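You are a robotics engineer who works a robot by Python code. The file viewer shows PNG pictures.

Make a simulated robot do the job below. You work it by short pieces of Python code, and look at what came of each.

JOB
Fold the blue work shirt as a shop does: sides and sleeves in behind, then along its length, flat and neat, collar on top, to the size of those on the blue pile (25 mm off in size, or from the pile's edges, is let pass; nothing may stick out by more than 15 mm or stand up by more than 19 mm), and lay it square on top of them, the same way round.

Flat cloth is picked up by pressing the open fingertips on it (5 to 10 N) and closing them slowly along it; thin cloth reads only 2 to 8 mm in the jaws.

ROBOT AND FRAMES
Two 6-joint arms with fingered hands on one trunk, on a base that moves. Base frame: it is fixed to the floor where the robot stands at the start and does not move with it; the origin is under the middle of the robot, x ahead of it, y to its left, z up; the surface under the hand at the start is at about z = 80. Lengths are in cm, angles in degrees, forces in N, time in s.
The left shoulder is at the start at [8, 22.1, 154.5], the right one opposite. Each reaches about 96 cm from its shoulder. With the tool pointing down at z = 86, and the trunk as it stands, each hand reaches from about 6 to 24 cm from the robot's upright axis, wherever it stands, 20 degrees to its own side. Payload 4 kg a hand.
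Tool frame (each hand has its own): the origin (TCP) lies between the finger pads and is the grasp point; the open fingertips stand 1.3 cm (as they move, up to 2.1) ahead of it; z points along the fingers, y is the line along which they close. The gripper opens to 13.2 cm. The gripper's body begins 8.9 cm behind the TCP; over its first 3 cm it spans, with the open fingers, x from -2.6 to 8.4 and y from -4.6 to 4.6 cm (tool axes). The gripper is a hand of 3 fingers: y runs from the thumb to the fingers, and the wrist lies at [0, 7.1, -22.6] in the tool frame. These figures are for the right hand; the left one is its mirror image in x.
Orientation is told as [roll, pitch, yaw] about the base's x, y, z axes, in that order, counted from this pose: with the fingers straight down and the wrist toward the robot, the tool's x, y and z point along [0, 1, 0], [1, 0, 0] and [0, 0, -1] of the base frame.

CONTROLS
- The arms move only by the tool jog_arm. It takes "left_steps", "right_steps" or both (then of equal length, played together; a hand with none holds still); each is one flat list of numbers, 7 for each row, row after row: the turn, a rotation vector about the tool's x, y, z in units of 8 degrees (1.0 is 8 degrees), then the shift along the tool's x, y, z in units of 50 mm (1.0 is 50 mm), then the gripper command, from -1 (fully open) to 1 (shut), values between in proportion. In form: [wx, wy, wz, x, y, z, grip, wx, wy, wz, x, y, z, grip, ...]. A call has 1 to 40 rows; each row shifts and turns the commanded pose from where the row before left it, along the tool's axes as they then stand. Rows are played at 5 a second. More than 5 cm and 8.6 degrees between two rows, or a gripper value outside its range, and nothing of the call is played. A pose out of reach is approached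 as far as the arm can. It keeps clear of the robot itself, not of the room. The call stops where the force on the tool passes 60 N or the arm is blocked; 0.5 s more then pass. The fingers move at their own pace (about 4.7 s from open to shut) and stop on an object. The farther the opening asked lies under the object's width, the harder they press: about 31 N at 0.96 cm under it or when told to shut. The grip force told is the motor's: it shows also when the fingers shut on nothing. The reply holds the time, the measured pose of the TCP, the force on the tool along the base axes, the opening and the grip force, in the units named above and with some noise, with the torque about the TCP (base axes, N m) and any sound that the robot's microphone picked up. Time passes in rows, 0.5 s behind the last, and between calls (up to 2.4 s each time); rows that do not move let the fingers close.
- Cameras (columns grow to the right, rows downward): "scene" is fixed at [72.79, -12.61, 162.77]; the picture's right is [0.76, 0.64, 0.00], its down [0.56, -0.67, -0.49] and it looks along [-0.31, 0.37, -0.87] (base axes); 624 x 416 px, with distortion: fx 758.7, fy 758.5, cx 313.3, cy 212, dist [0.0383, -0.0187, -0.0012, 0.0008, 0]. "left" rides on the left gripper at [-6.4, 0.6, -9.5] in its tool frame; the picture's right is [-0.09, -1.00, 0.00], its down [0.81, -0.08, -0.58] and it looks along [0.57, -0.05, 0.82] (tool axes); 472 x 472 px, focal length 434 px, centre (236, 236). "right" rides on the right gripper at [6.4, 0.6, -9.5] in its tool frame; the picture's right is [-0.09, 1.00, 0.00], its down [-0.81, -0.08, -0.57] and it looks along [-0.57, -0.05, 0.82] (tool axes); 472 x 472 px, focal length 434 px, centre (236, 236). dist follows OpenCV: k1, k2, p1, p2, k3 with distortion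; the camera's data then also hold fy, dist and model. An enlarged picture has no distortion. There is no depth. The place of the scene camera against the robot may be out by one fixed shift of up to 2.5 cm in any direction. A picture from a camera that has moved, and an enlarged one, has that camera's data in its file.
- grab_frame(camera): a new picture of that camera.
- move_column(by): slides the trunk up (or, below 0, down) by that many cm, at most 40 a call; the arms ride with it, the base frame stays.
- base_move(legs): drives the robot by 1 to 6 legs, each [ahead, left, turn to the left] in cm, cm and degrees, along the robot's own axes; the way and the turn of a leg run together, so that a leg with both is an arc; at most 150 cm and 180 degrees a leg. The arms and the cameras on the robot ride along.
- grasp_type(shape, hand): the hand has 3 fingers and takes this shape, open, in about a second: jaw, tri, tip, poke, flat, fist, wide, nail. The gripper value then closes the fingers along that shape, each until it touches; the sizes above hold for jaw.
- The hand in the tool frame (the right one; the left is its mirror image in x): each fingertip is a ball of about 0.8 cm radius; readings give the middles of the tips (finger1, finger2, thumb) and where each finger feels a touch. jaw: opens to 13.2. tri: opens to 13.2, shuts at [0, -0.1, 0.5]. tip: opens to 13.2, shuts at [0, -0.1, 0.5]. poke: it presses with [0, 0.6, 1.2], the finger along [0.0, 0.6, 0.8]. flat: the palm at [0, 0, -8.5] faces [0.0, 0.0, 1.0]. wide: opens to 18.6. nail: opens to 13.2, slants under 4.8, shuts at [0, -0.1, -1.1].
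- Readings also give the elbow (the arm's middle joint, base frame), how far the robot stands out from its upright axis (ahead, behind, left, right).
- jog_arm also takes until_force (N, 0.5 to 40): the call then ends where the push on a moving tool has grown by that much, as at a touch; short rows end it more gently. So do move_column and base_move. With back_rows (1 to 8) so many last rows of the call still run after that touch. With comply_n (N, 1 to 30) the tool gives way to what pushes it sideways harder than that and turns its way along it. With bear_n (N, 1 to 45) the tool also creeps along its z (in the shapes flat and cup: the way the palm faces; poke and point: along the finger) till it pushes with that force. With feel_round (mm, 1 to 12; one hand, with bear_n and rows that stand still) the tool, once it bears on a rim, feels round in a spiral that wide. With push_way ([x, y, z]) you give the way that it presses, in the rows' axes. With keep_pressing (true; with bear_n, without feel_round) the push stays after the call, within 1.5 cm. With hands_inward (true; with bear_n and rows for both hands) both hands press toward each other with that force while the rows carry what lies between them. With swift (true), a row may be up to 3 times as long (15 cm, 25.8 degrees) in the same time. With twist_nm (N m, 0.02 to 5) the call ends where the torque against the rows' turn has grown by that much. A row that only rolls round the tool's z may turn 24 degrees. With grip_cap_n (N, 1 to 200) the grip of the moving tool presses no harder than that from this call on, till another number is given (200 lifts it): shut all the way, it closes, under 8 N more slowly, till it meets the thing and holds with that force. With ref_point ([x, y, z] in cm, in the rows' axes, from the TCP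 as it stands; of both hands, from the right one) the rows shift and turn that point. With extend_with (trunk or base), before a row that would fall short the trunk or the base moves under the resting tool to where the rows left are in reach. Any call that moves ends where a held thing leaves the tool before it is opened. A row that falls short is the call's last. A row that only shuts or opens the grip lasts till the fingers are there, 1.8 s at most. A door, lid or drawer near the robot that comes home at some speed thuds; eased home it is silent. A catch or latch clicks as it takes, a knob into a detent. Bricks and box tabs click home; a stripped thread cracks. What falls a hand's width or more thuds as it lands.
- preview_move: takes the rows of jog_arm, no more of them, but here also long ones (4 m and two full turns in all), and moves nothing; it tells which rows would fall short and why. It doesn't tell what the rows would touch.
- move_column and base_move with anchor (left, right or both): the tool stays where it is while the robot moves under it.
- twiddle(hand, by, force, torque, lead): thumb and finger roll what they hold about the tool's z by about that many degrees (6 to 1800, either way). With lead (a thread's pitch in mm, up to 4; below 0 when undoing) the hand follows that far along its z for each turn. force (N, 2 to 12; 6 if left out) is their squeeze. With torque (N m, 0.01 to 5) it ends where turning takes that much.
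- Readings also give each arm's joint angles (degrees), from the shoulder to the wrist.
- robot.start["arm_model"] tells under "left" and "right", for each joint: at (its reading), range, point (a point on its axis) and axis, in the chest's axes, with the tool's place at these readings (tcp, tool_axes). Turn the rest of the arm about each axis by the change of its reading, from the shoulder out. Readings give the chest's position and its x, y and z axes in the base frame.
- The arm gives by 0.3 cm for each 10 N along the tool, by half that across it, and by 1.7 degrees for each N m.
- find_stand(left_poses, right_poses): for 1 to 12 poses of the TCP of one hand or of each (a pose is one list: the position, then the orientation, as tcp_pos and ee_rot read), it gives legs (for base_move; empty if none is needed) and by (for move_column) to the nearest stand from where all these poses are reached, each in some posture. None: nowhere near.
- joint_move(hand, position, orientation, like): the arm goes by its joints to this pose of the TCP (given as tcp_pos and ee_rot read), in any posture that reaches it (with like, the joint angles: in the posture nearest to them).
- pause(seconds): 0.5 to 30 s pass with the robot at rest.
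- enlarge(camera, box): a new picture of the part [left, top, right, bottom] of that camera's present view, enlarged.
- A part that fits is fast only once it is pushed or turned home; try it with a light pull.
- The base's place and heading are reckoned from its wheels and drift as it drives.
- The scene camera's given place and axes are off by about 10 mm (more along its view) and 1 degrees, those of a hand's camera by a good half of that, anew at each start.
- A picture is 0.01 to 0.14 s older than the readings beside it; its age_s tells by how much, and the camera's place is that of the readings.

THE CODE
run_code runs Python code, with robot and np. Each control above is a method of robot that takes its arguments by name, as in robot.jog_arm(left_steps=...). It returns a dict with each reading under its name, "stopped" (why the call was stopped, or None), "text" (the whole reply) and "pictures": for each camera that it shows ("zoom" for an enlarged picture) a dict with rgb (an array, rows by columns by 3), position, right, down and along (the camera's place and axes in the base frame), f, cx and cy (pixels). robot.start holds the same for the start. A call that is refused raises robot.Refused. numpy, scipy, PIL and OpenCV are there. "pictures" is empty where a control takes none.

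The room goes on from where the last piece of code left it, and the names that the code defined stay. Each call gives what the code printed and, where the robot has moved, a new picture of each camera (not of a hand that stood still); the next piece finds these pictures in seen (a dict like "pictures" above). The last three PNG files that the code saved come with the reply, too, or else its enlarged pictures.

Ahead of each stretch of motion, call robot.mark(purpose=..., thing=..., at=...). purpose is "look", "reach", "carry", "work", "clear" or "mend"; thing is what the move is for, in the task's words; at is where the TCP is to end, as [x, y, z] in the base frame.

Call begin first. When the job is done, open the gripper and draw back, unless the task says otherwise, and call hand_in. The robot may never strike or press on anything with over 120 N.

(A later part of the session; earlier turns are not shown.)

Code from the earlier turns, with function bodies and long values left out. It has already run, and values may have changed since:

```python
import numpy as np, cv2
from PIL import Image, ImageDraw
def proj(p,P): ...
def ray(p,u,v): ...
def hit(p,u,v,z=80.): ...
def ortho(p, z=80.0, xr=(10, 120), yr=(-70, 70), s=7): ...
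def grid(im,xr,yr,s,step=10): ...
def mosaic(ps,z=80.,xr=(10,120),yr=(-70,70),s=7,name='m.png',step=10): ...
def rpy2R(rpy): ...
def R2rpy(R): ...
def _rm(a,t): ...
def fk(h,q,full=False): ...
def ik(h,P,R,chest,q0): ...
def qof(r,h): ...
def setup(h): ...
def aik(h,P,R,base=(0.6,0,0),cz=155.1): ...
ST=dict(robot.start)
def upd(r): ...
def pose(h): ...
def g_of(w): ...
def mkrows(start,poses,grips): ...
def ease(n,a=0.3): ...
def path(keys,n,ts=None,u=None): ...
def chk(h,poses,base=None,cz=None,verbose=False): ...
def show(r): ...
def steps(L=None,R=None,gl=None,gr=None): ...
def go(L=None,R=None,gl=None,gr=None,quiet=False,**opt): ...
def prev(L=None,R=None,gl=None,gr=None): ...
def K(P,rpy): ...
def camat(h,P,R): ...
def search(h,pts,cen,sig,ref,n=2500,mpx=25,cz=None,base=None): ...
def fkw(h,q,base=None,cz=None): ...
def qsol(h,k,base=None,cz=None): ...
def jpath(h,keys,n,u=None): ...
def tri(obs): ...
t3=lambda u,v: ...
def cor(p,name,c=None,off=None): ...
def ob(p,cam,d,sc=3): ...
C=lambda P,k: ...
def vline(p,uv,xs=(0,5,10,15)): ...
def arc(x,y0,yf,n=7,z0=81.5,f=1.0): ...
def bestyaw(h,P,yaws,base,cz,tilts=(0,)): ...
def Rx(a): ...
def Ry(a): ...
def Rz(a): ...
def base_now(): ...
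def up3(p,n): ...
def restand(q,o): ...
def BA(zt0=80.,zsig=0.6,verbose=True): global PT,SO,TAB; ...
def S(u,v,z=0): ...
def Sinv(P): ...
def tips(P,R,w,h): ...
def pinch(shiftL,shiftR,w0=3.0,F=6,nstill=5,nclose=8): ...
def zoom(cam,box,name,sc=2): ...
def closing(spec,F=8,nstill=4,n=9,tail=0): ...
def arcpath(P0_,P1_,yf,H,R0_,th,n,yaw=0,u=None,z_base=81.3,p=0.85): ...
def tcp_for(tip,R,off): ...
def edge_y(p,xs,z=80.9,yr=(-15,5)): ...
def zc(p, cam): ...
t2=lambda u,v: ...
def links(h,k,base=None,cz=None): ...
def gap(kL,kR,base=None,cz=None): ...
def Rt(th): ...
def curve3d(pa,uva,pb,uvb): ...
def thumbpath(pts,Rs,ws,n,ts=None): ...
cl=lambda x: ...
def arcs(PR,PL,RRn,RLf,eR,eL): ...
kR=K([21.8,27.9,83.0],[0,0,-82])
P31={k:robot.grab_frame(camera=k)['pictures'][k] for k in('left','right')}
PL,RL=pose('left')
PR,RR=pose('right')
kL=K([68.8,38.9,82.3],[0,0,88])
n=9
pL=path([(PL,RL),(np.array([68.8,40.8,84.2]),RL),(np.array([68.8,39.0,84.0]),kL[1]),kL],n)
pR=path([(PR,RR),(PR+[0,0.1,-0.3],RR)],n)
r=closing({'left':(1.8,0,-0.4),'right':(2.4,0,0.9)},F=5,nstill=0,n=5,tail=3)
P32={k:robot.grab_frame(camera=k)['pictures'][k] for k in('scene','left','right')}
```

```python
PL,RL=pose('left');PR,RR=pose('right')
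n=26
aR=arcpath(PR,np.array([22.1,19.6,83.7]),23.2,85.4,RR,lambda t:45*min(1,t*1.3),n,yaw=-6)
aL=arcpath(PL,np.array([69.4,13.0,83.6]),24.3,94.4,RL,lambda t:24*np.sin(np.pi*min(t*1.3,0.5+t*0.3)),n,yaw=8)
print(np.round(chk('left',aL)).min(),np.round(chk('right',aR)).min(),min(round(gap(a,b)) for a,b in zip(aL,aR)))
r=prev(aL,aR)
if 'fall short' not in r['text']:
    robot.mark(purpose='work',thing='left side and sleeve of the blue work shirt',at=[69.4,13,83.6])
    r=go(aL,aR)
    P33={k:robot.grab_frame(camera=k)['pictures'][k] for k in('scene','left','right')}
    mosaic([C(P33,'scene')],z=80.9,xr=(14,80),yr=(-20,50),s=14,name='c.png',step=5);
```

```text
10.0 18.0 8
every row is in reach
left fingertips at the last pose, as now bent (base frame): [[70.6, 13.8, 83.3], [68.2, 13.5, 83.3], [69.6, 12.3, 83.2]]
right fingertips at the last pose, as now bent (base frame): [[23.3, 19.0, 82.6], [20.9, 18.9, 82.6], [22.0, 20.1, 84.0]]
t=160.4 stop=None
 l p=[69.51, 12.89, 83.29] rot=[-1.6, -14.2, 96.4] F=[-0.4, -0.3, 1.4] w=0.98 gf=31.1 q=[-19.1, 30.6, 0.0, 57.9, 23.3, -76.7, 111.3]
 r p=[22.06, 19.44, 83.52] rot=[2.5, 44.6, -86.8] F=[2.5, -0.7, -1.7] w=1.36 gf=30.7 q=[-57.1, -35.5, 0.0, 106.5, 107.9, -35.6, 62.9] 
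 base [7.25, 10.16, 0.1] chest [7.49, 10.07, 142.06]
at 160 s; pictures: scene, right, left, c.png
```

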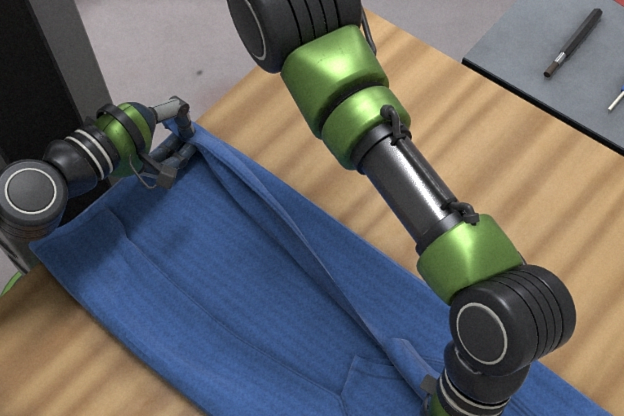

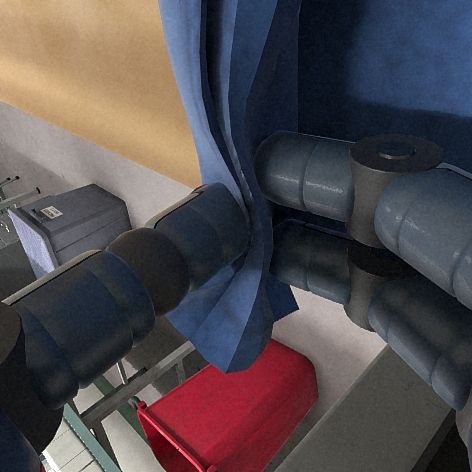

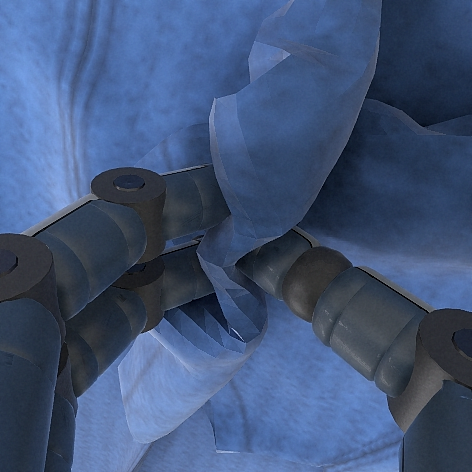

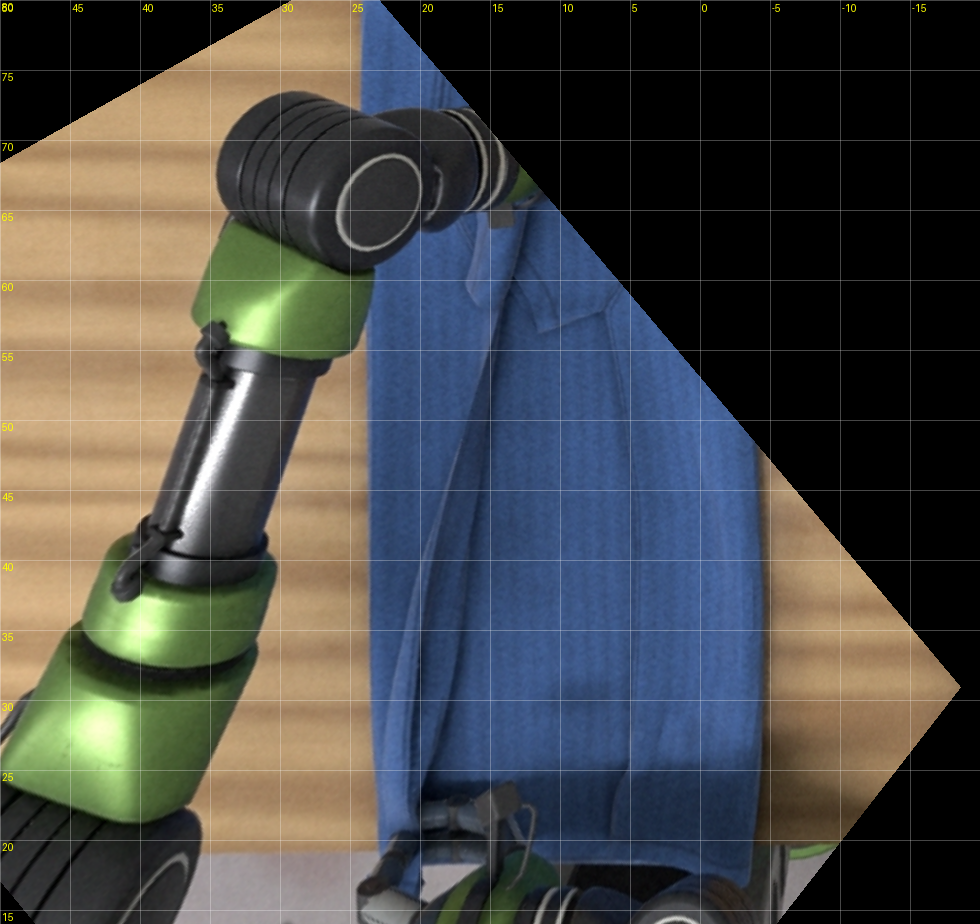

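```python
PR,RR=pose('right')
robot.mark(purpose='work',thing='left side edge of the blue work shirt',at=[22.1,10.5,84.3])
ps=[(PR+[0,0,0.1*(i+1)],RR) for i in range(3)]+path([(PR+[0,0,.3],RR),(PR+[0,-4,0.3],RR),(PR+[0,-8.8,0.7],Rx(-15)@RR)],16)
print(chk('right',ps).min())
r=go(None,ps,gr=g_of(2.3))
r=upd(robot.pause(seconds=1.5))
Z=zoom('scene',[100,90,470,416],'a.png')
```

```text
21.610519710835206
t=165.3 stop=None
 l p=[69.51, 12.91, 83.29] rot=[-1.6, -14.2, 96.4] F=[-0.1, -0.2, 1.1] w=0.98 gf=31.3 q=[-19.0, 30.6, 0.0, 57.8, 23.3, -76.7, 111.3]
 r p=[22.02, 10.73, 84.15] rot=[1.2, 30.0, -87.7] F=[1.9, -0.4, -1.5] w=2.36 gf=0.1 q=[-37.7, -44.4, 0.0, 119.6, 76.1, -50.8, 85.6] 
 base [7.25, 10.16, 0.1] chest [7.46, 10.07, 142.06]
at 167 s; pictures: scene, right, a.png
```

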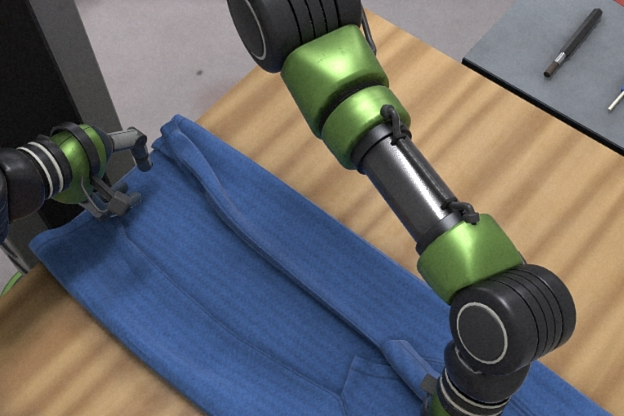

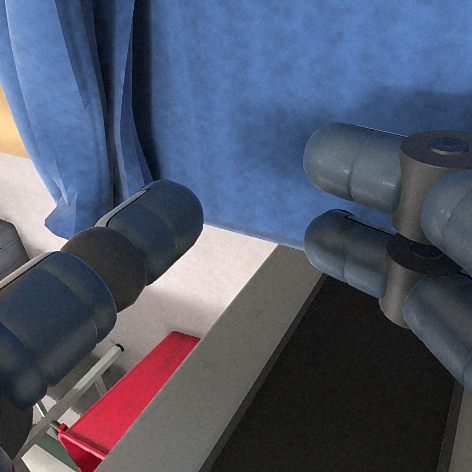

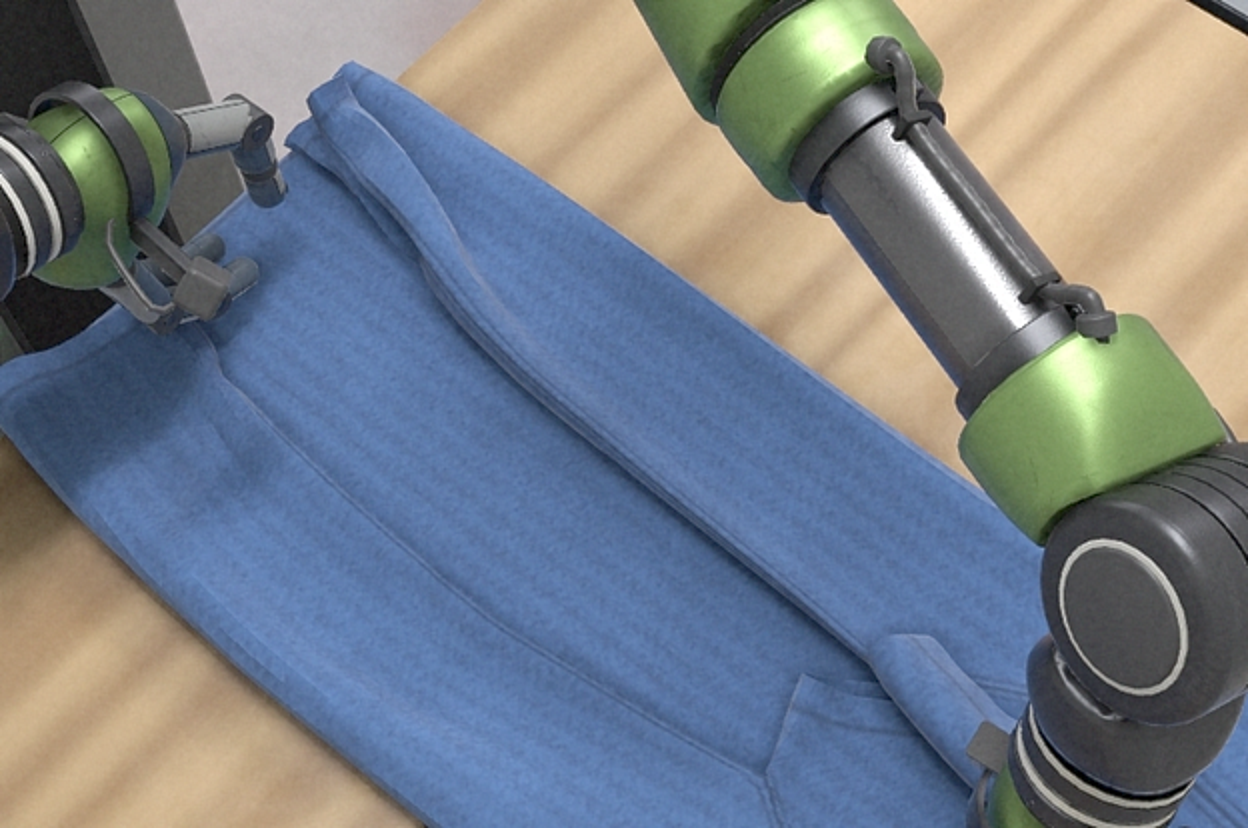

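```python
P34=dict(seen)
Z=zoom('scene',[135,100,275,250],'a.png'); ZR=zoom('right',[0,0,260,260],'b.png')
```

```text
at 167 s; pictures: a.png, b.png
```

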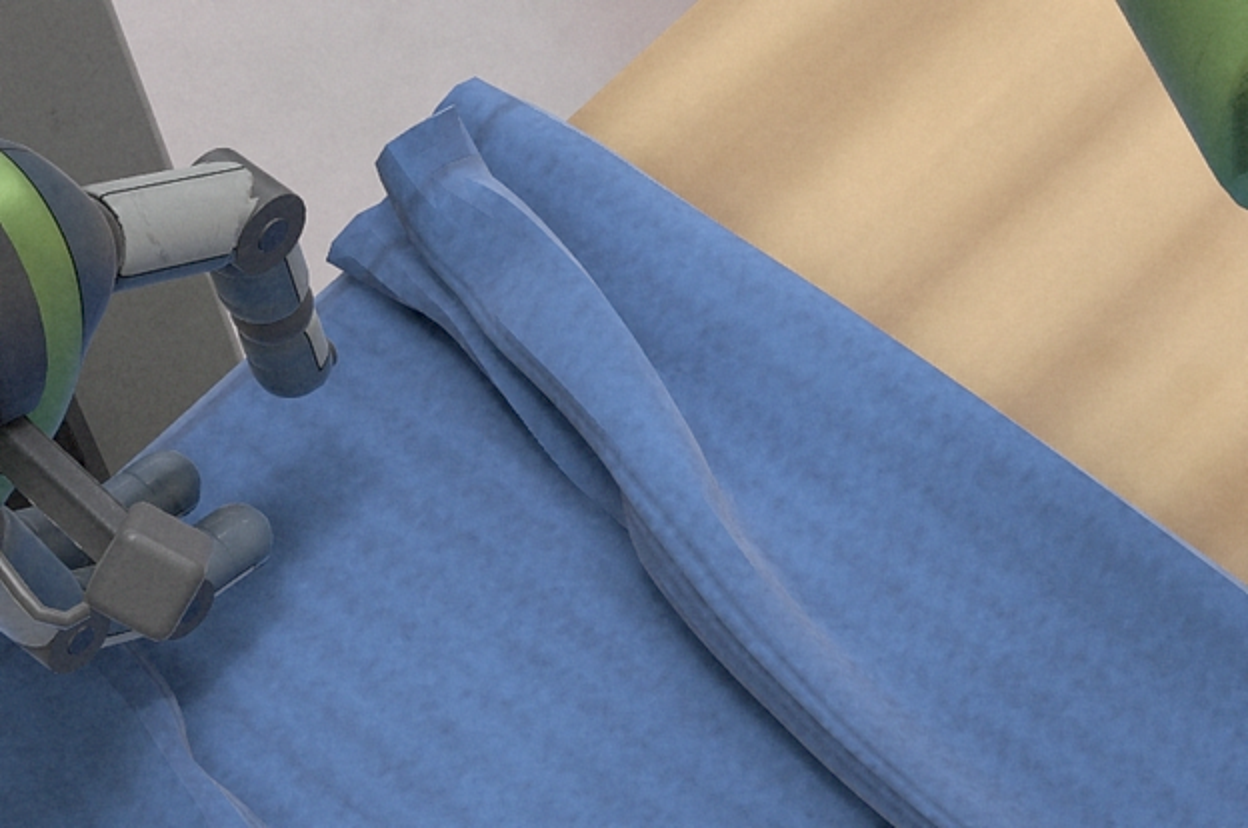

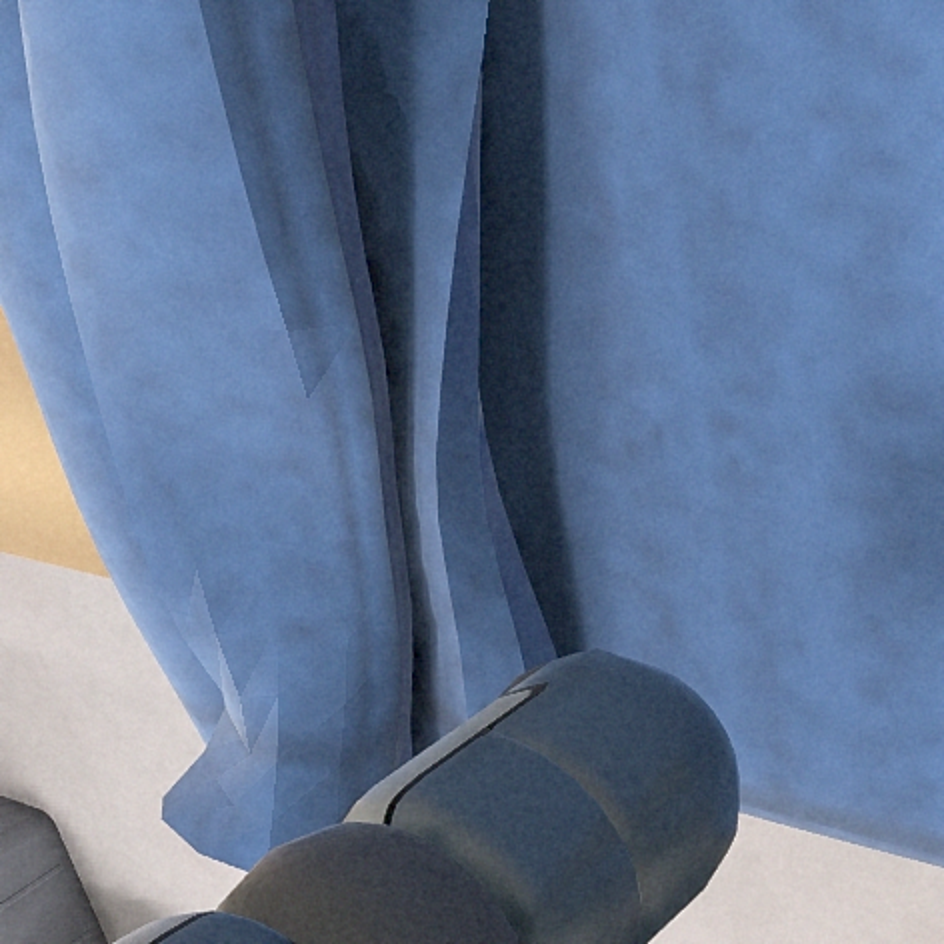

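```python
zs=cor(Z,'scene'); zr=cor(ZR,'right')
print(tri([(zs,t2(455,107)),(zr,t2(162,800))]))
print('edge');[print(o) for o in curve3d(zr,[t2(*p) for p in[(410,720),(405,520),(375,300),(340,100)]],zs,[t2(*p) for p in[(377,160),(400,215),(450,290),(500,350),(560,410),(610,470),(640,560)]])]
print('lower loop');[print(o) for o in curve3d(zr,[t2(*p) for p in[(550,650),(495,480),(480,300),(483,80)]],zs,[t2(*p) for p in[(328,262),(380,290),(440,325),(490,385),(560,470),(625,530)]])]
print('upper loop');[print(o) for o in curve3d(zr,[t2(*p) for p in[(150,560),(90,380),(45,180),(20,10)]],zs,[t2(*p) for p in[(455,107),(490,172),(560,240),(640,340),(700,450),(740,540)]])]
```

```text
(array([18.64507827, 20.51503021, 83.41372856]), [[0.8, 0.6], [0.1, 2.3]])
edge
(array([19.71, 17.75, 82.18]), np.float64(0.1))
(array([21.99, 17.11, 82.2 ]), np.float64(0.1))
(array([24.04, 16.69, 82.34]), np.float64(0.0))
(array([25.56, 16.48, 82.42]), np.float64(0.1))
lower loop
(array([20.31, 16.57, 81.24]), np.float64(0.1))
(array([22.27, 16.44, 81.65]), np.float64(0.1))
(array([23.94, 16.09, 81.77]), np.float64(0.1))
(array([25.58, 15.78, 81.6 ]), np.float64(0.0))
upper loop
(array([21.52, 19.7 , 83.12]), np.float64(0.1))
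(array([23.36, 19.39, 83.3 ]), np.float64(0.0))
(array([25.05, 18.99, 83.36]), np.float64(0.1))
(array([26.25, 18.72, 83.28]), np.float64(0.1))
at 167 s; pictures: none, as the robot has not moved
```

```python
P,R=pose('right'); t0=P+R@np.array(ST['right_fingertips'][2])
R1=Rx(-10)@rpy2R([0,0,-82])
ps,gs=thumbpath([t0,[22,18,86.2],[22.2,22.2,85.0],[22.2,22.4,82.9],[22.0,19,82.6],[21.6,15.5,82.2],[21.3,12.5,82.0]],[R,Rx(12)@rpy2R([0,0,-84]),R1,R1,R1,R1,R1],[2.3,4,4,4,4],30,ts=[0,1.3,2.2,3,4.2,5.4,6.5])
print(chk('right',ps).min(),min(round(gap(pose('left'),b)) for b in ps))
r=prev(None,ps,gr=gs)
if 'fall short' not in r['text']:
    robot.mark(purpose='mend',thing='hem corner of the left flap of the blue work shirt',at=list(np.round(ps[-1][0],1)))
    r=go(None,ps,gr=gs)
    Z=zoom('scene',[60,90,300,280],'a.png')
```

```text
15.918484281215626 1
every row is in reach
right fingertips at the last pose, as now bent (base frame): [[23.1, 7.8, 82.8], [20.8, 7.5, 82.8], [21.4, 11.7, 82.2]]
t=173.1 stop=None
 l p=[69.52, 12.93, 83.29] rot=[-1.6, -14.2, 96.4] F=[0.0, -0.2, 1.0] w=0.98 gf=30.4 q=[-19.0, 30.5, 0.0, 58.0, 23.3, -76.7, 111.3]
 r p=[21.68, 9.76, 82.95] rot=[-1.1, -10.1, -82.0] F=[-0.4, 0.0, 0.6] w=3.86 gf=0.1 q=[-69.3, -28.2, 0.0, 123.2, 15.4, -69.3, 149.9] 
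 base [7.25, 10.16, 0.1] chest [7.51, 10.1, 142.06]
at 173 s; pictures: scene, right, a.png
```

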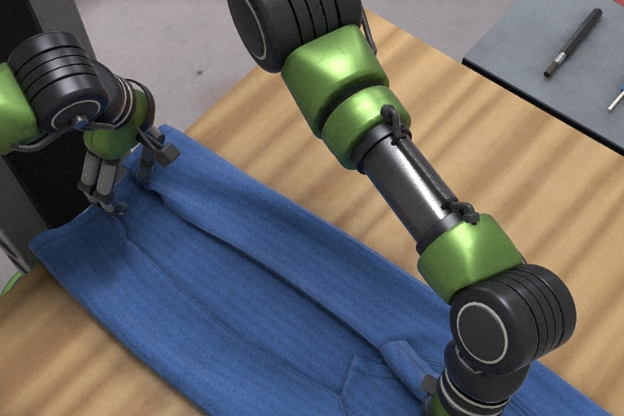

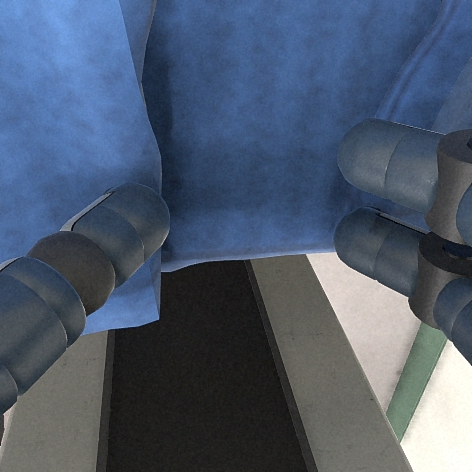

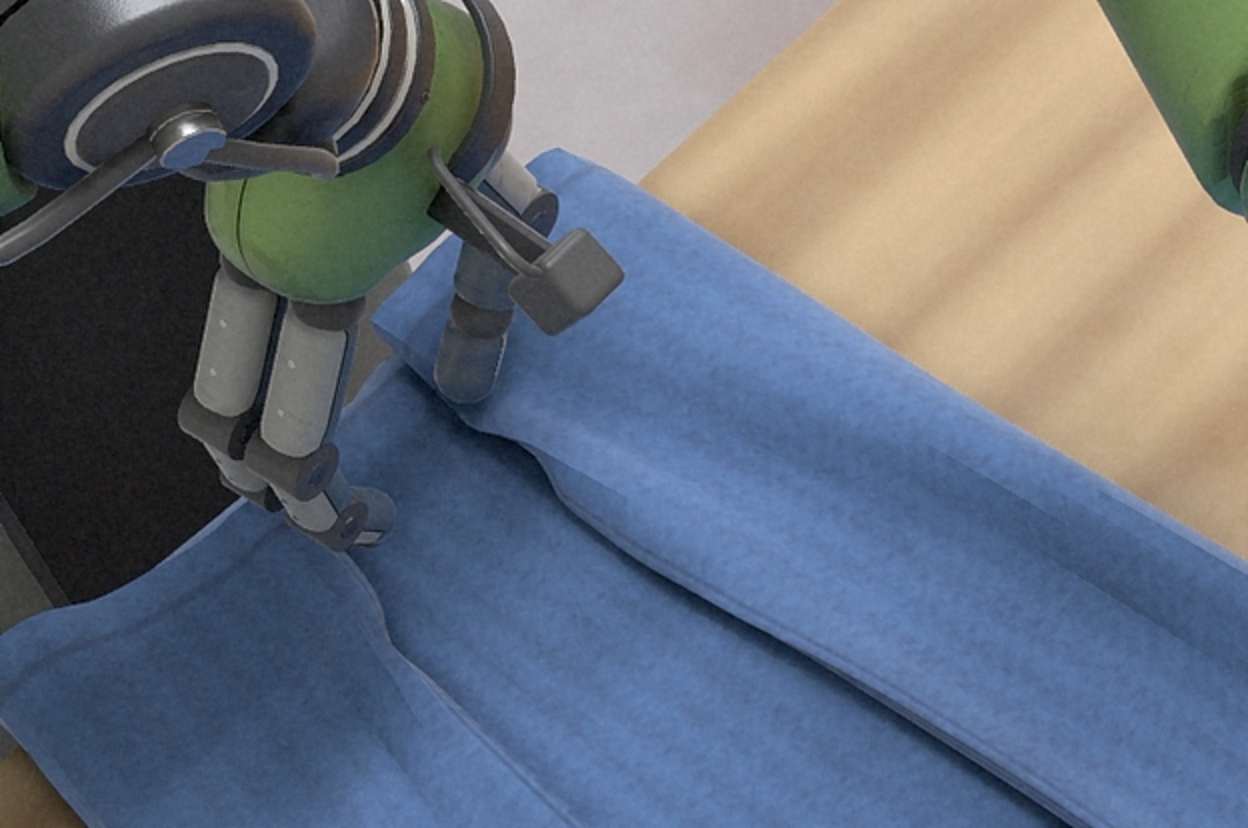

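```python
P35=dict(seen)
mosaic([C(P35,'scene')],z=81.0,xr=(12,62),yr=(-10,32),s=20,name='c.png',step=2);
```

```text
at 173 s; pictures: c.png
```

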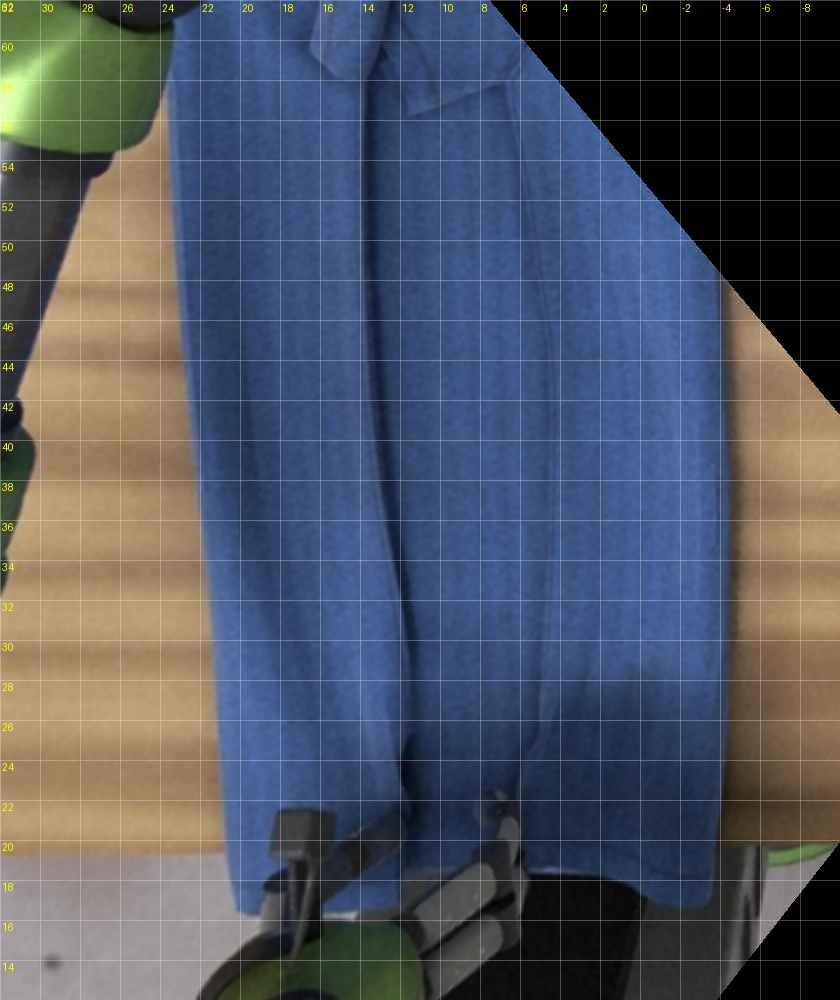

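```python
P,R=pose('right')
ps=path([(P,R),(P+[0.2,0.8,-0.25],R),(P+[0.5,4.2,-0.25],R)],12)
robot.mark(purpose='mend',thing='hem corner of the left flap of the blue work shirt',at=list(np.round(ps[-1][0],1)))
r=go(None,ps)
P36={k:robot.grab_frame(camera=k)['pictures'][k] for k in('scene','right')}
mosaic([C(P36,'scene')],z=81.0,xr=(12,62),yr=(-10,32),s=20,name='c.png',step=2);
```

```text
t=176.1 stop=None
 l p=[69.52, 12.94, 83.28] rot=[-1.6, -14.2, 96.4] F=[0.0, -0.1, 1.3] w=0.98 gf=30.7 q=[-19.0, 30.5, 0.0, 58.0, 23.3, -76.7, 111.3]
 r p=[22.15, 13.94, 82.73] rot=[-1.1, -10.2, -82.0] F=[-1.1, -0.5, 0.4] w=3.86 gf=0.2 q=[-71.7, -21.6, 0.0, 118.6, 14.1, -70.6, 152.9] 
 base [7.25, 10.16, 0.1] chest [7.52, 10.13, 142.06]
at 176 s; pictures: scene, right, c.png
```

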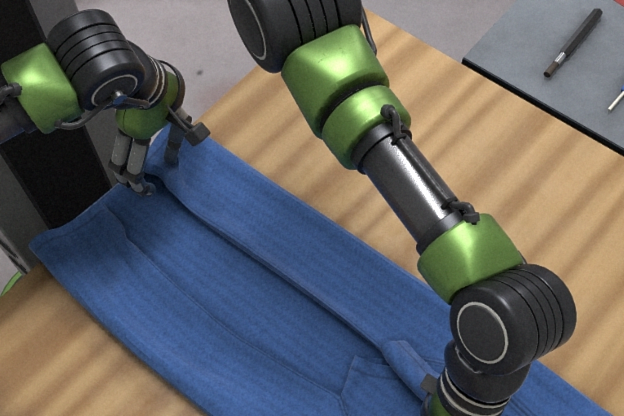

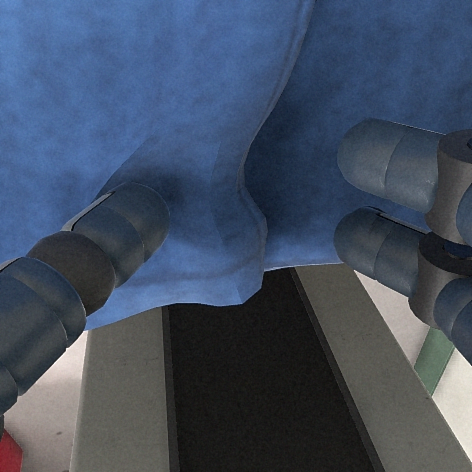

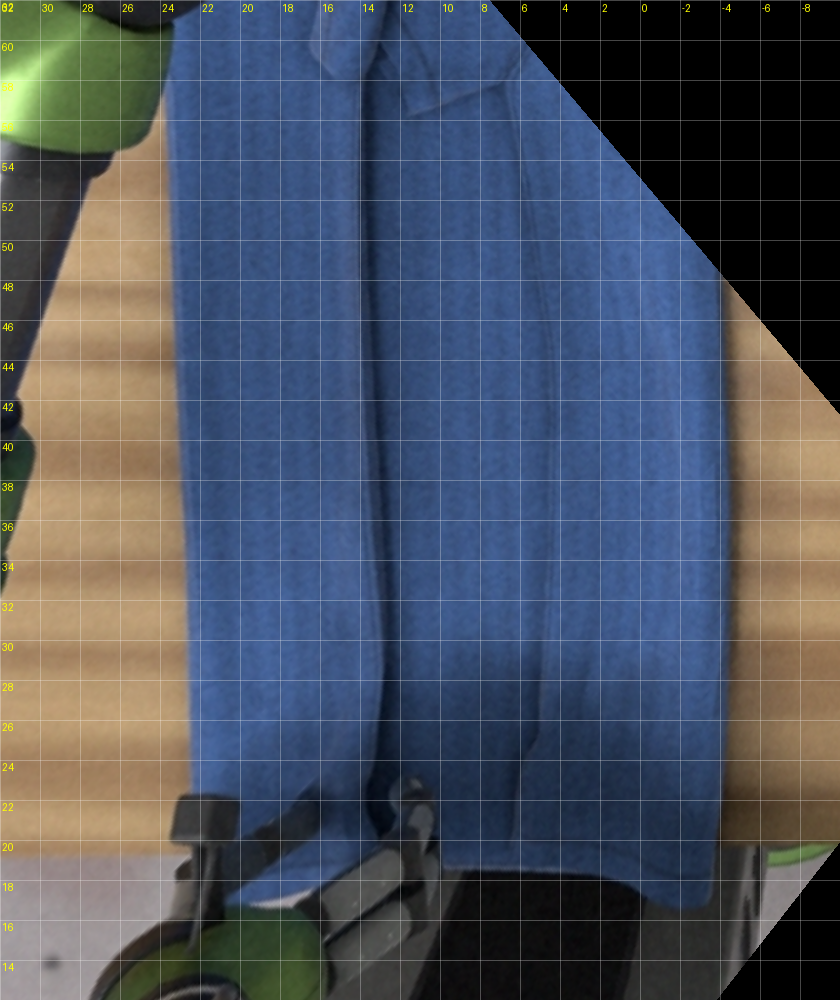

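```python
PL,RL=pose('left');P,R=pose('right')
R1=Rx(-8)@rpy2R([0,0,92])
k1=(tcp_for([69.5,13.4,82.45],R1,[0,2.1,0.5]),R1)
k2=(k1[0]+[0.3,-4.0,-0.15],R1)
pL=path([(PL,RL),k1],6)+path([k1,k2],8)
pR=path([(P,R),(P+[-0.3,0,2.5],R),(np.array([21,8,88.]),Rx(6)@rpy2R([0,0,-95]))],14)
print(np.round(chk('left',pL)).min(),np.round(chk('right',pR)).min())
robot.mark(purpose='work',thing='left sleeve of the blue work shirt',at=list(np.round(k2[0],1)))
r=go(pL,pR,gl=[1,1,g_of(1.3),g_of(1.8),g_of(2.3)]+[g_of(2.6)]*9)
```

```text
37.0 11.0
t=179.6 stop=None
 l p=[69.83, 7.42, 83.11] rot=[0.6, 8.0, 92.1] F=[-0.7, 0.3, 1.0] w=2.56 gf=0.1 q=[-15.4, 31.3, 0.0, 52.5, 48.0, -73.5, 97.3]
 r p=[21.06, 7.93, 87.95] rot=[-0.6, 6.0, -94.7] F=[0.2, -0.1, 0.1] w=3.86 gf=0.2 q=[-64.4, -42.8, 0.0, 135.3, 19.7, -50.3, 152.8] 
 base [7.25, 10.16, 0.1] chest [7.49, 10.07, 142.06]
at 180 s; pictures: scene, right, left
```

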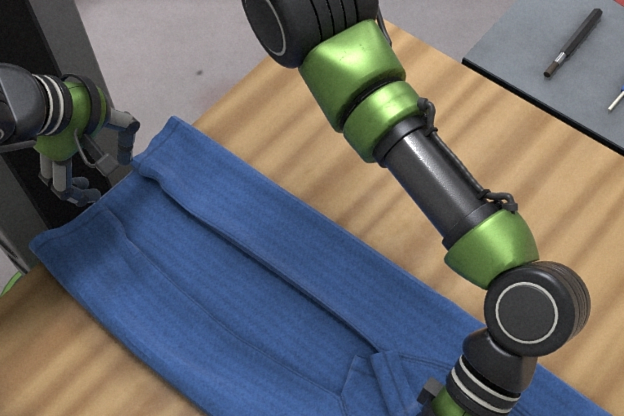

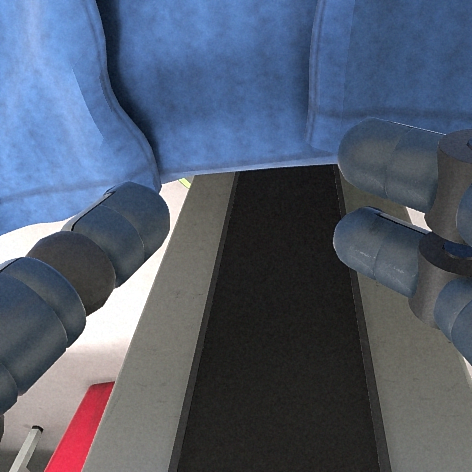

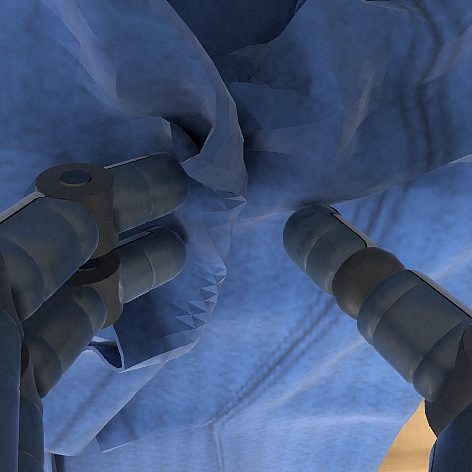

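```python
P37=dict(seen)
Image.fromarray((255*(P37['left']['rgb']/255.)**0.75).astype(np.uint8)).resize((1416,1416),Image.BICUBIC).save('a.png')
mosaic([C(P37,'scene')],z=81.0,xr=(40,86),yr=(-10,32),s=20,name='c.png',step=2);
Z=zoom('scene',[320,310,500,416],'b.png')
```

```text
at 180 s; pictures: a.png, c.png, b.png
```

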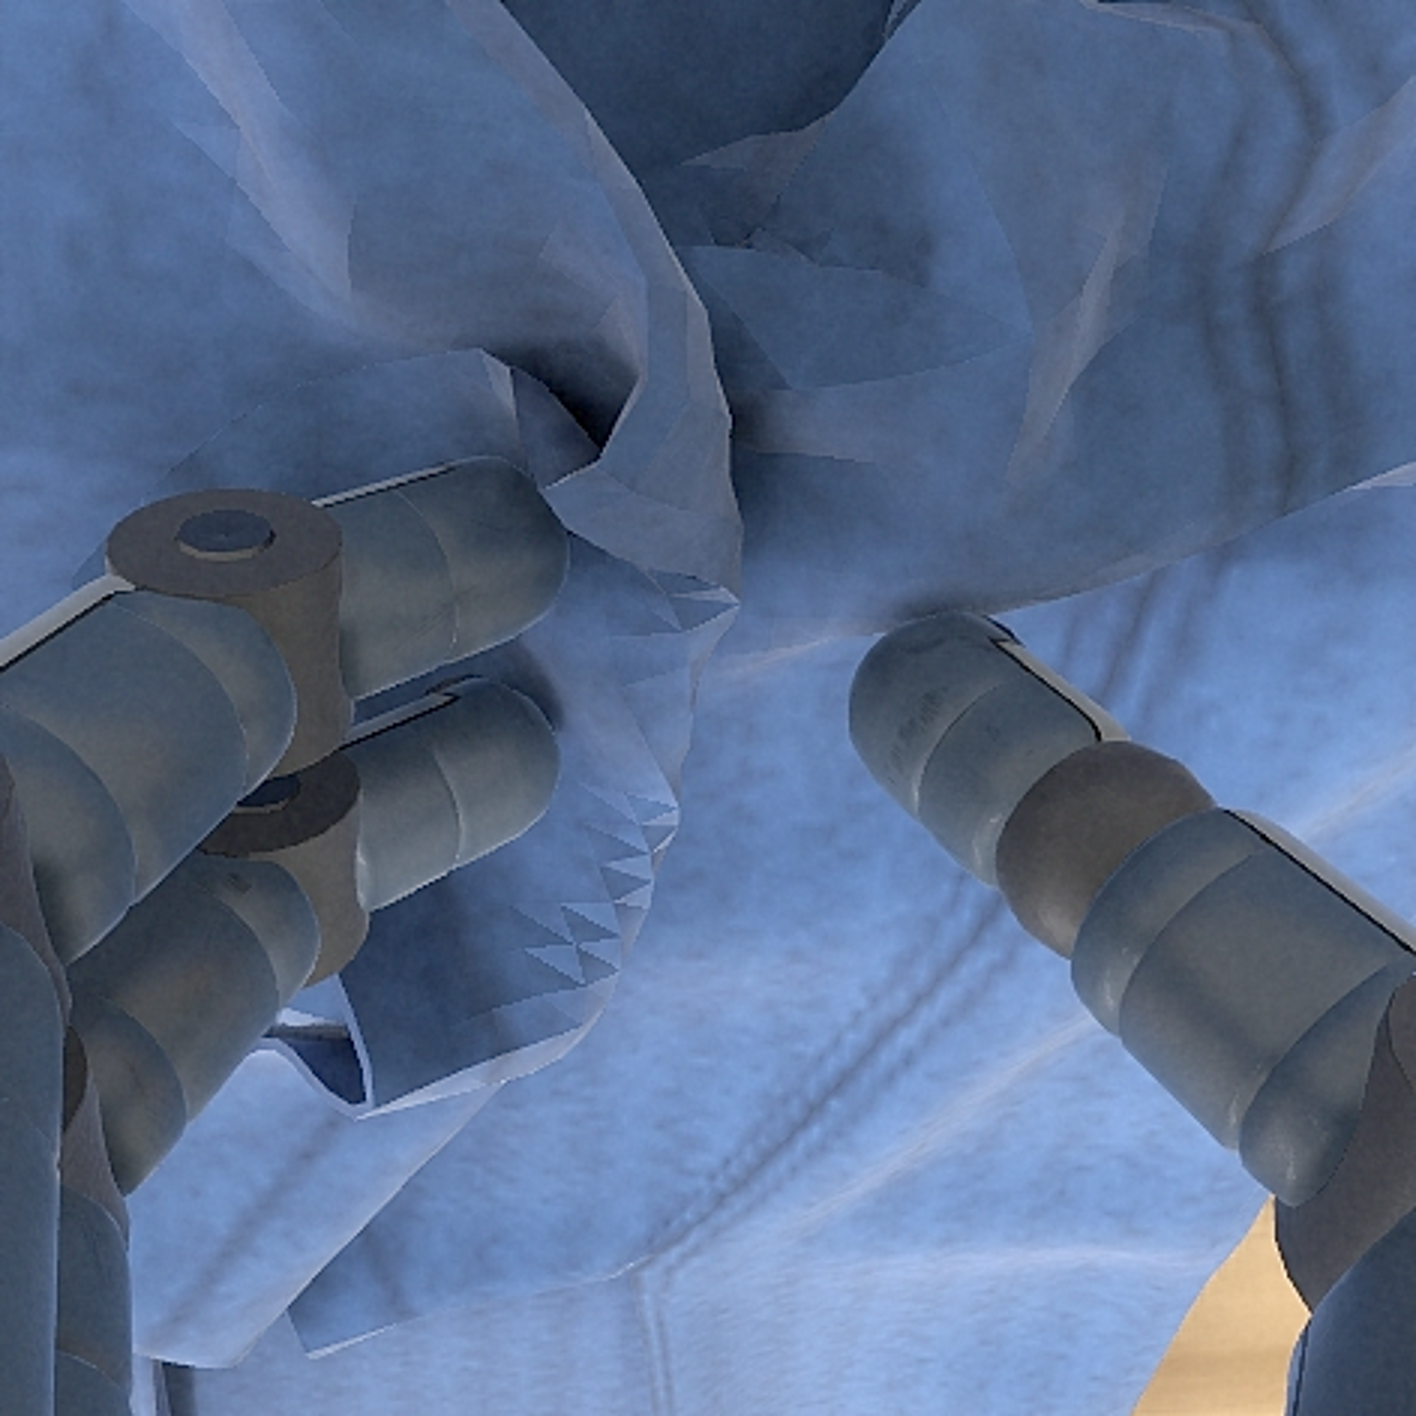

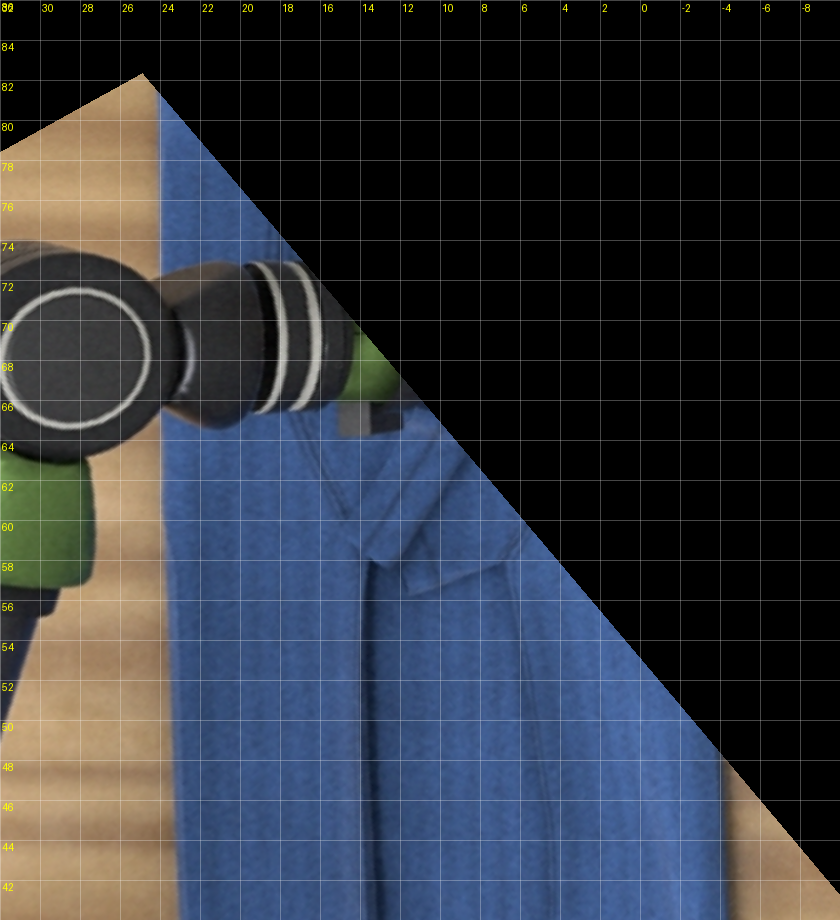

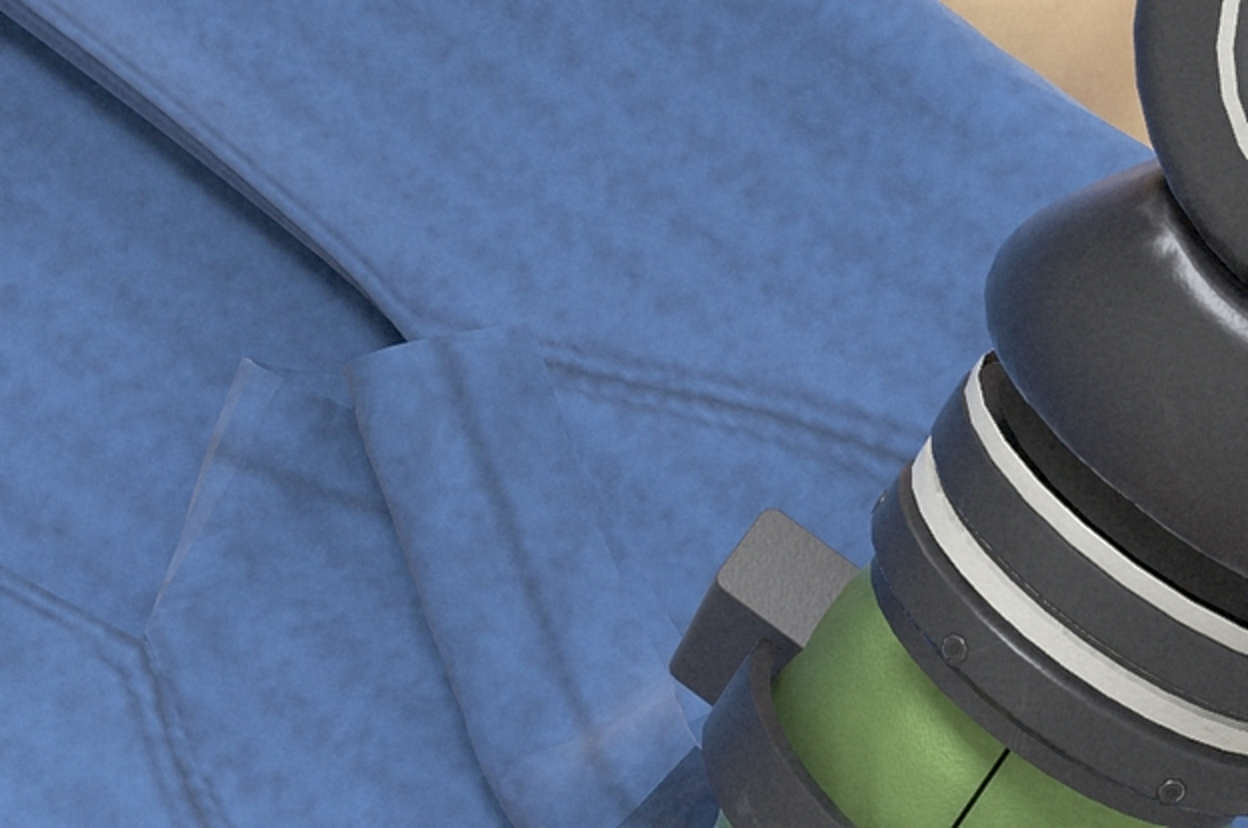

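```python
PL,RL=pose('left')
k=(np.array([77,9,97.]),Ry(-30)@rpy2R([0,0,95]))
ps=path([(PL,RL),(PL+[0,0.8,3.5],RL),k],13,ts=[0,1,3])
print(np.round(chk('left',ps)))
print(np.round(proj(camat('left',*k),np.array([[87,24,81],[87,-4,81],[57,24,81],[57,-4,81.]]))))
r=prev(ps,None)
if 'fall short' not in r['text']:
    robot.mark(purpose='look',thing='sleeves of the blue work shirt',at=[77,9,97])
    r=go(ps,None,gl=[g_of(2.6)]*4+[g_of(8)]*9)
    P38={k:robot.grab_frame(camera=k)['pictures'][k] for k in('scene','left')}
    Image.fromarray((255*(P38['left']['rgb']/255.)**0.75).astype(np.uint8)).resize((1416,1416),Image.BICUBIC).save('a.png')
    mosaic([C(P38,'scene'),C(P38,'left')],z=81.3,xr=(50,92),yr=(-10,32),s=24,name='c.png',step=2);
```

```text
[40. 40. 38. 37. 36. 37. 38. 40. 41. 43. 45. 46. 47.]
[[-18.  -3.]
 [437.  86.]
 [-70. 486.]
 [355. 521.]]
every row is in reach
left fingertips at the last pose, as now bent (base frame): [[78.1, 11.2, 97.1], [76.0, 11.0, 95.9], [77.4, 6.8, 96.8]]
t=182.7 stop=None
 l p=[77.01, 8.96, 97.05] rot=[-30.2, 2.6, 94.4] F=[-2.2, 0.0, 0.1] w=7.98 gf=0.1 q=[-18.4, 23.9, 0.0, 84.1, 31.0, -67.2, 100.3]
 r p=[21.04, 7.91, 87.95] rot=[-0.6, 5.9, -94.7] F=[0.4, -0.2, 0.1] w=3.86 gf=0.0 q=[-64.3, -42.8, 0.0, 135.3, 19.8, -50.3, 152.7] 
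 base [7.25, 10.16, 0.1] chest [7.48, 10.06, 142.06]
at 183 s; pictures: scene, left, a.png, c.png
```

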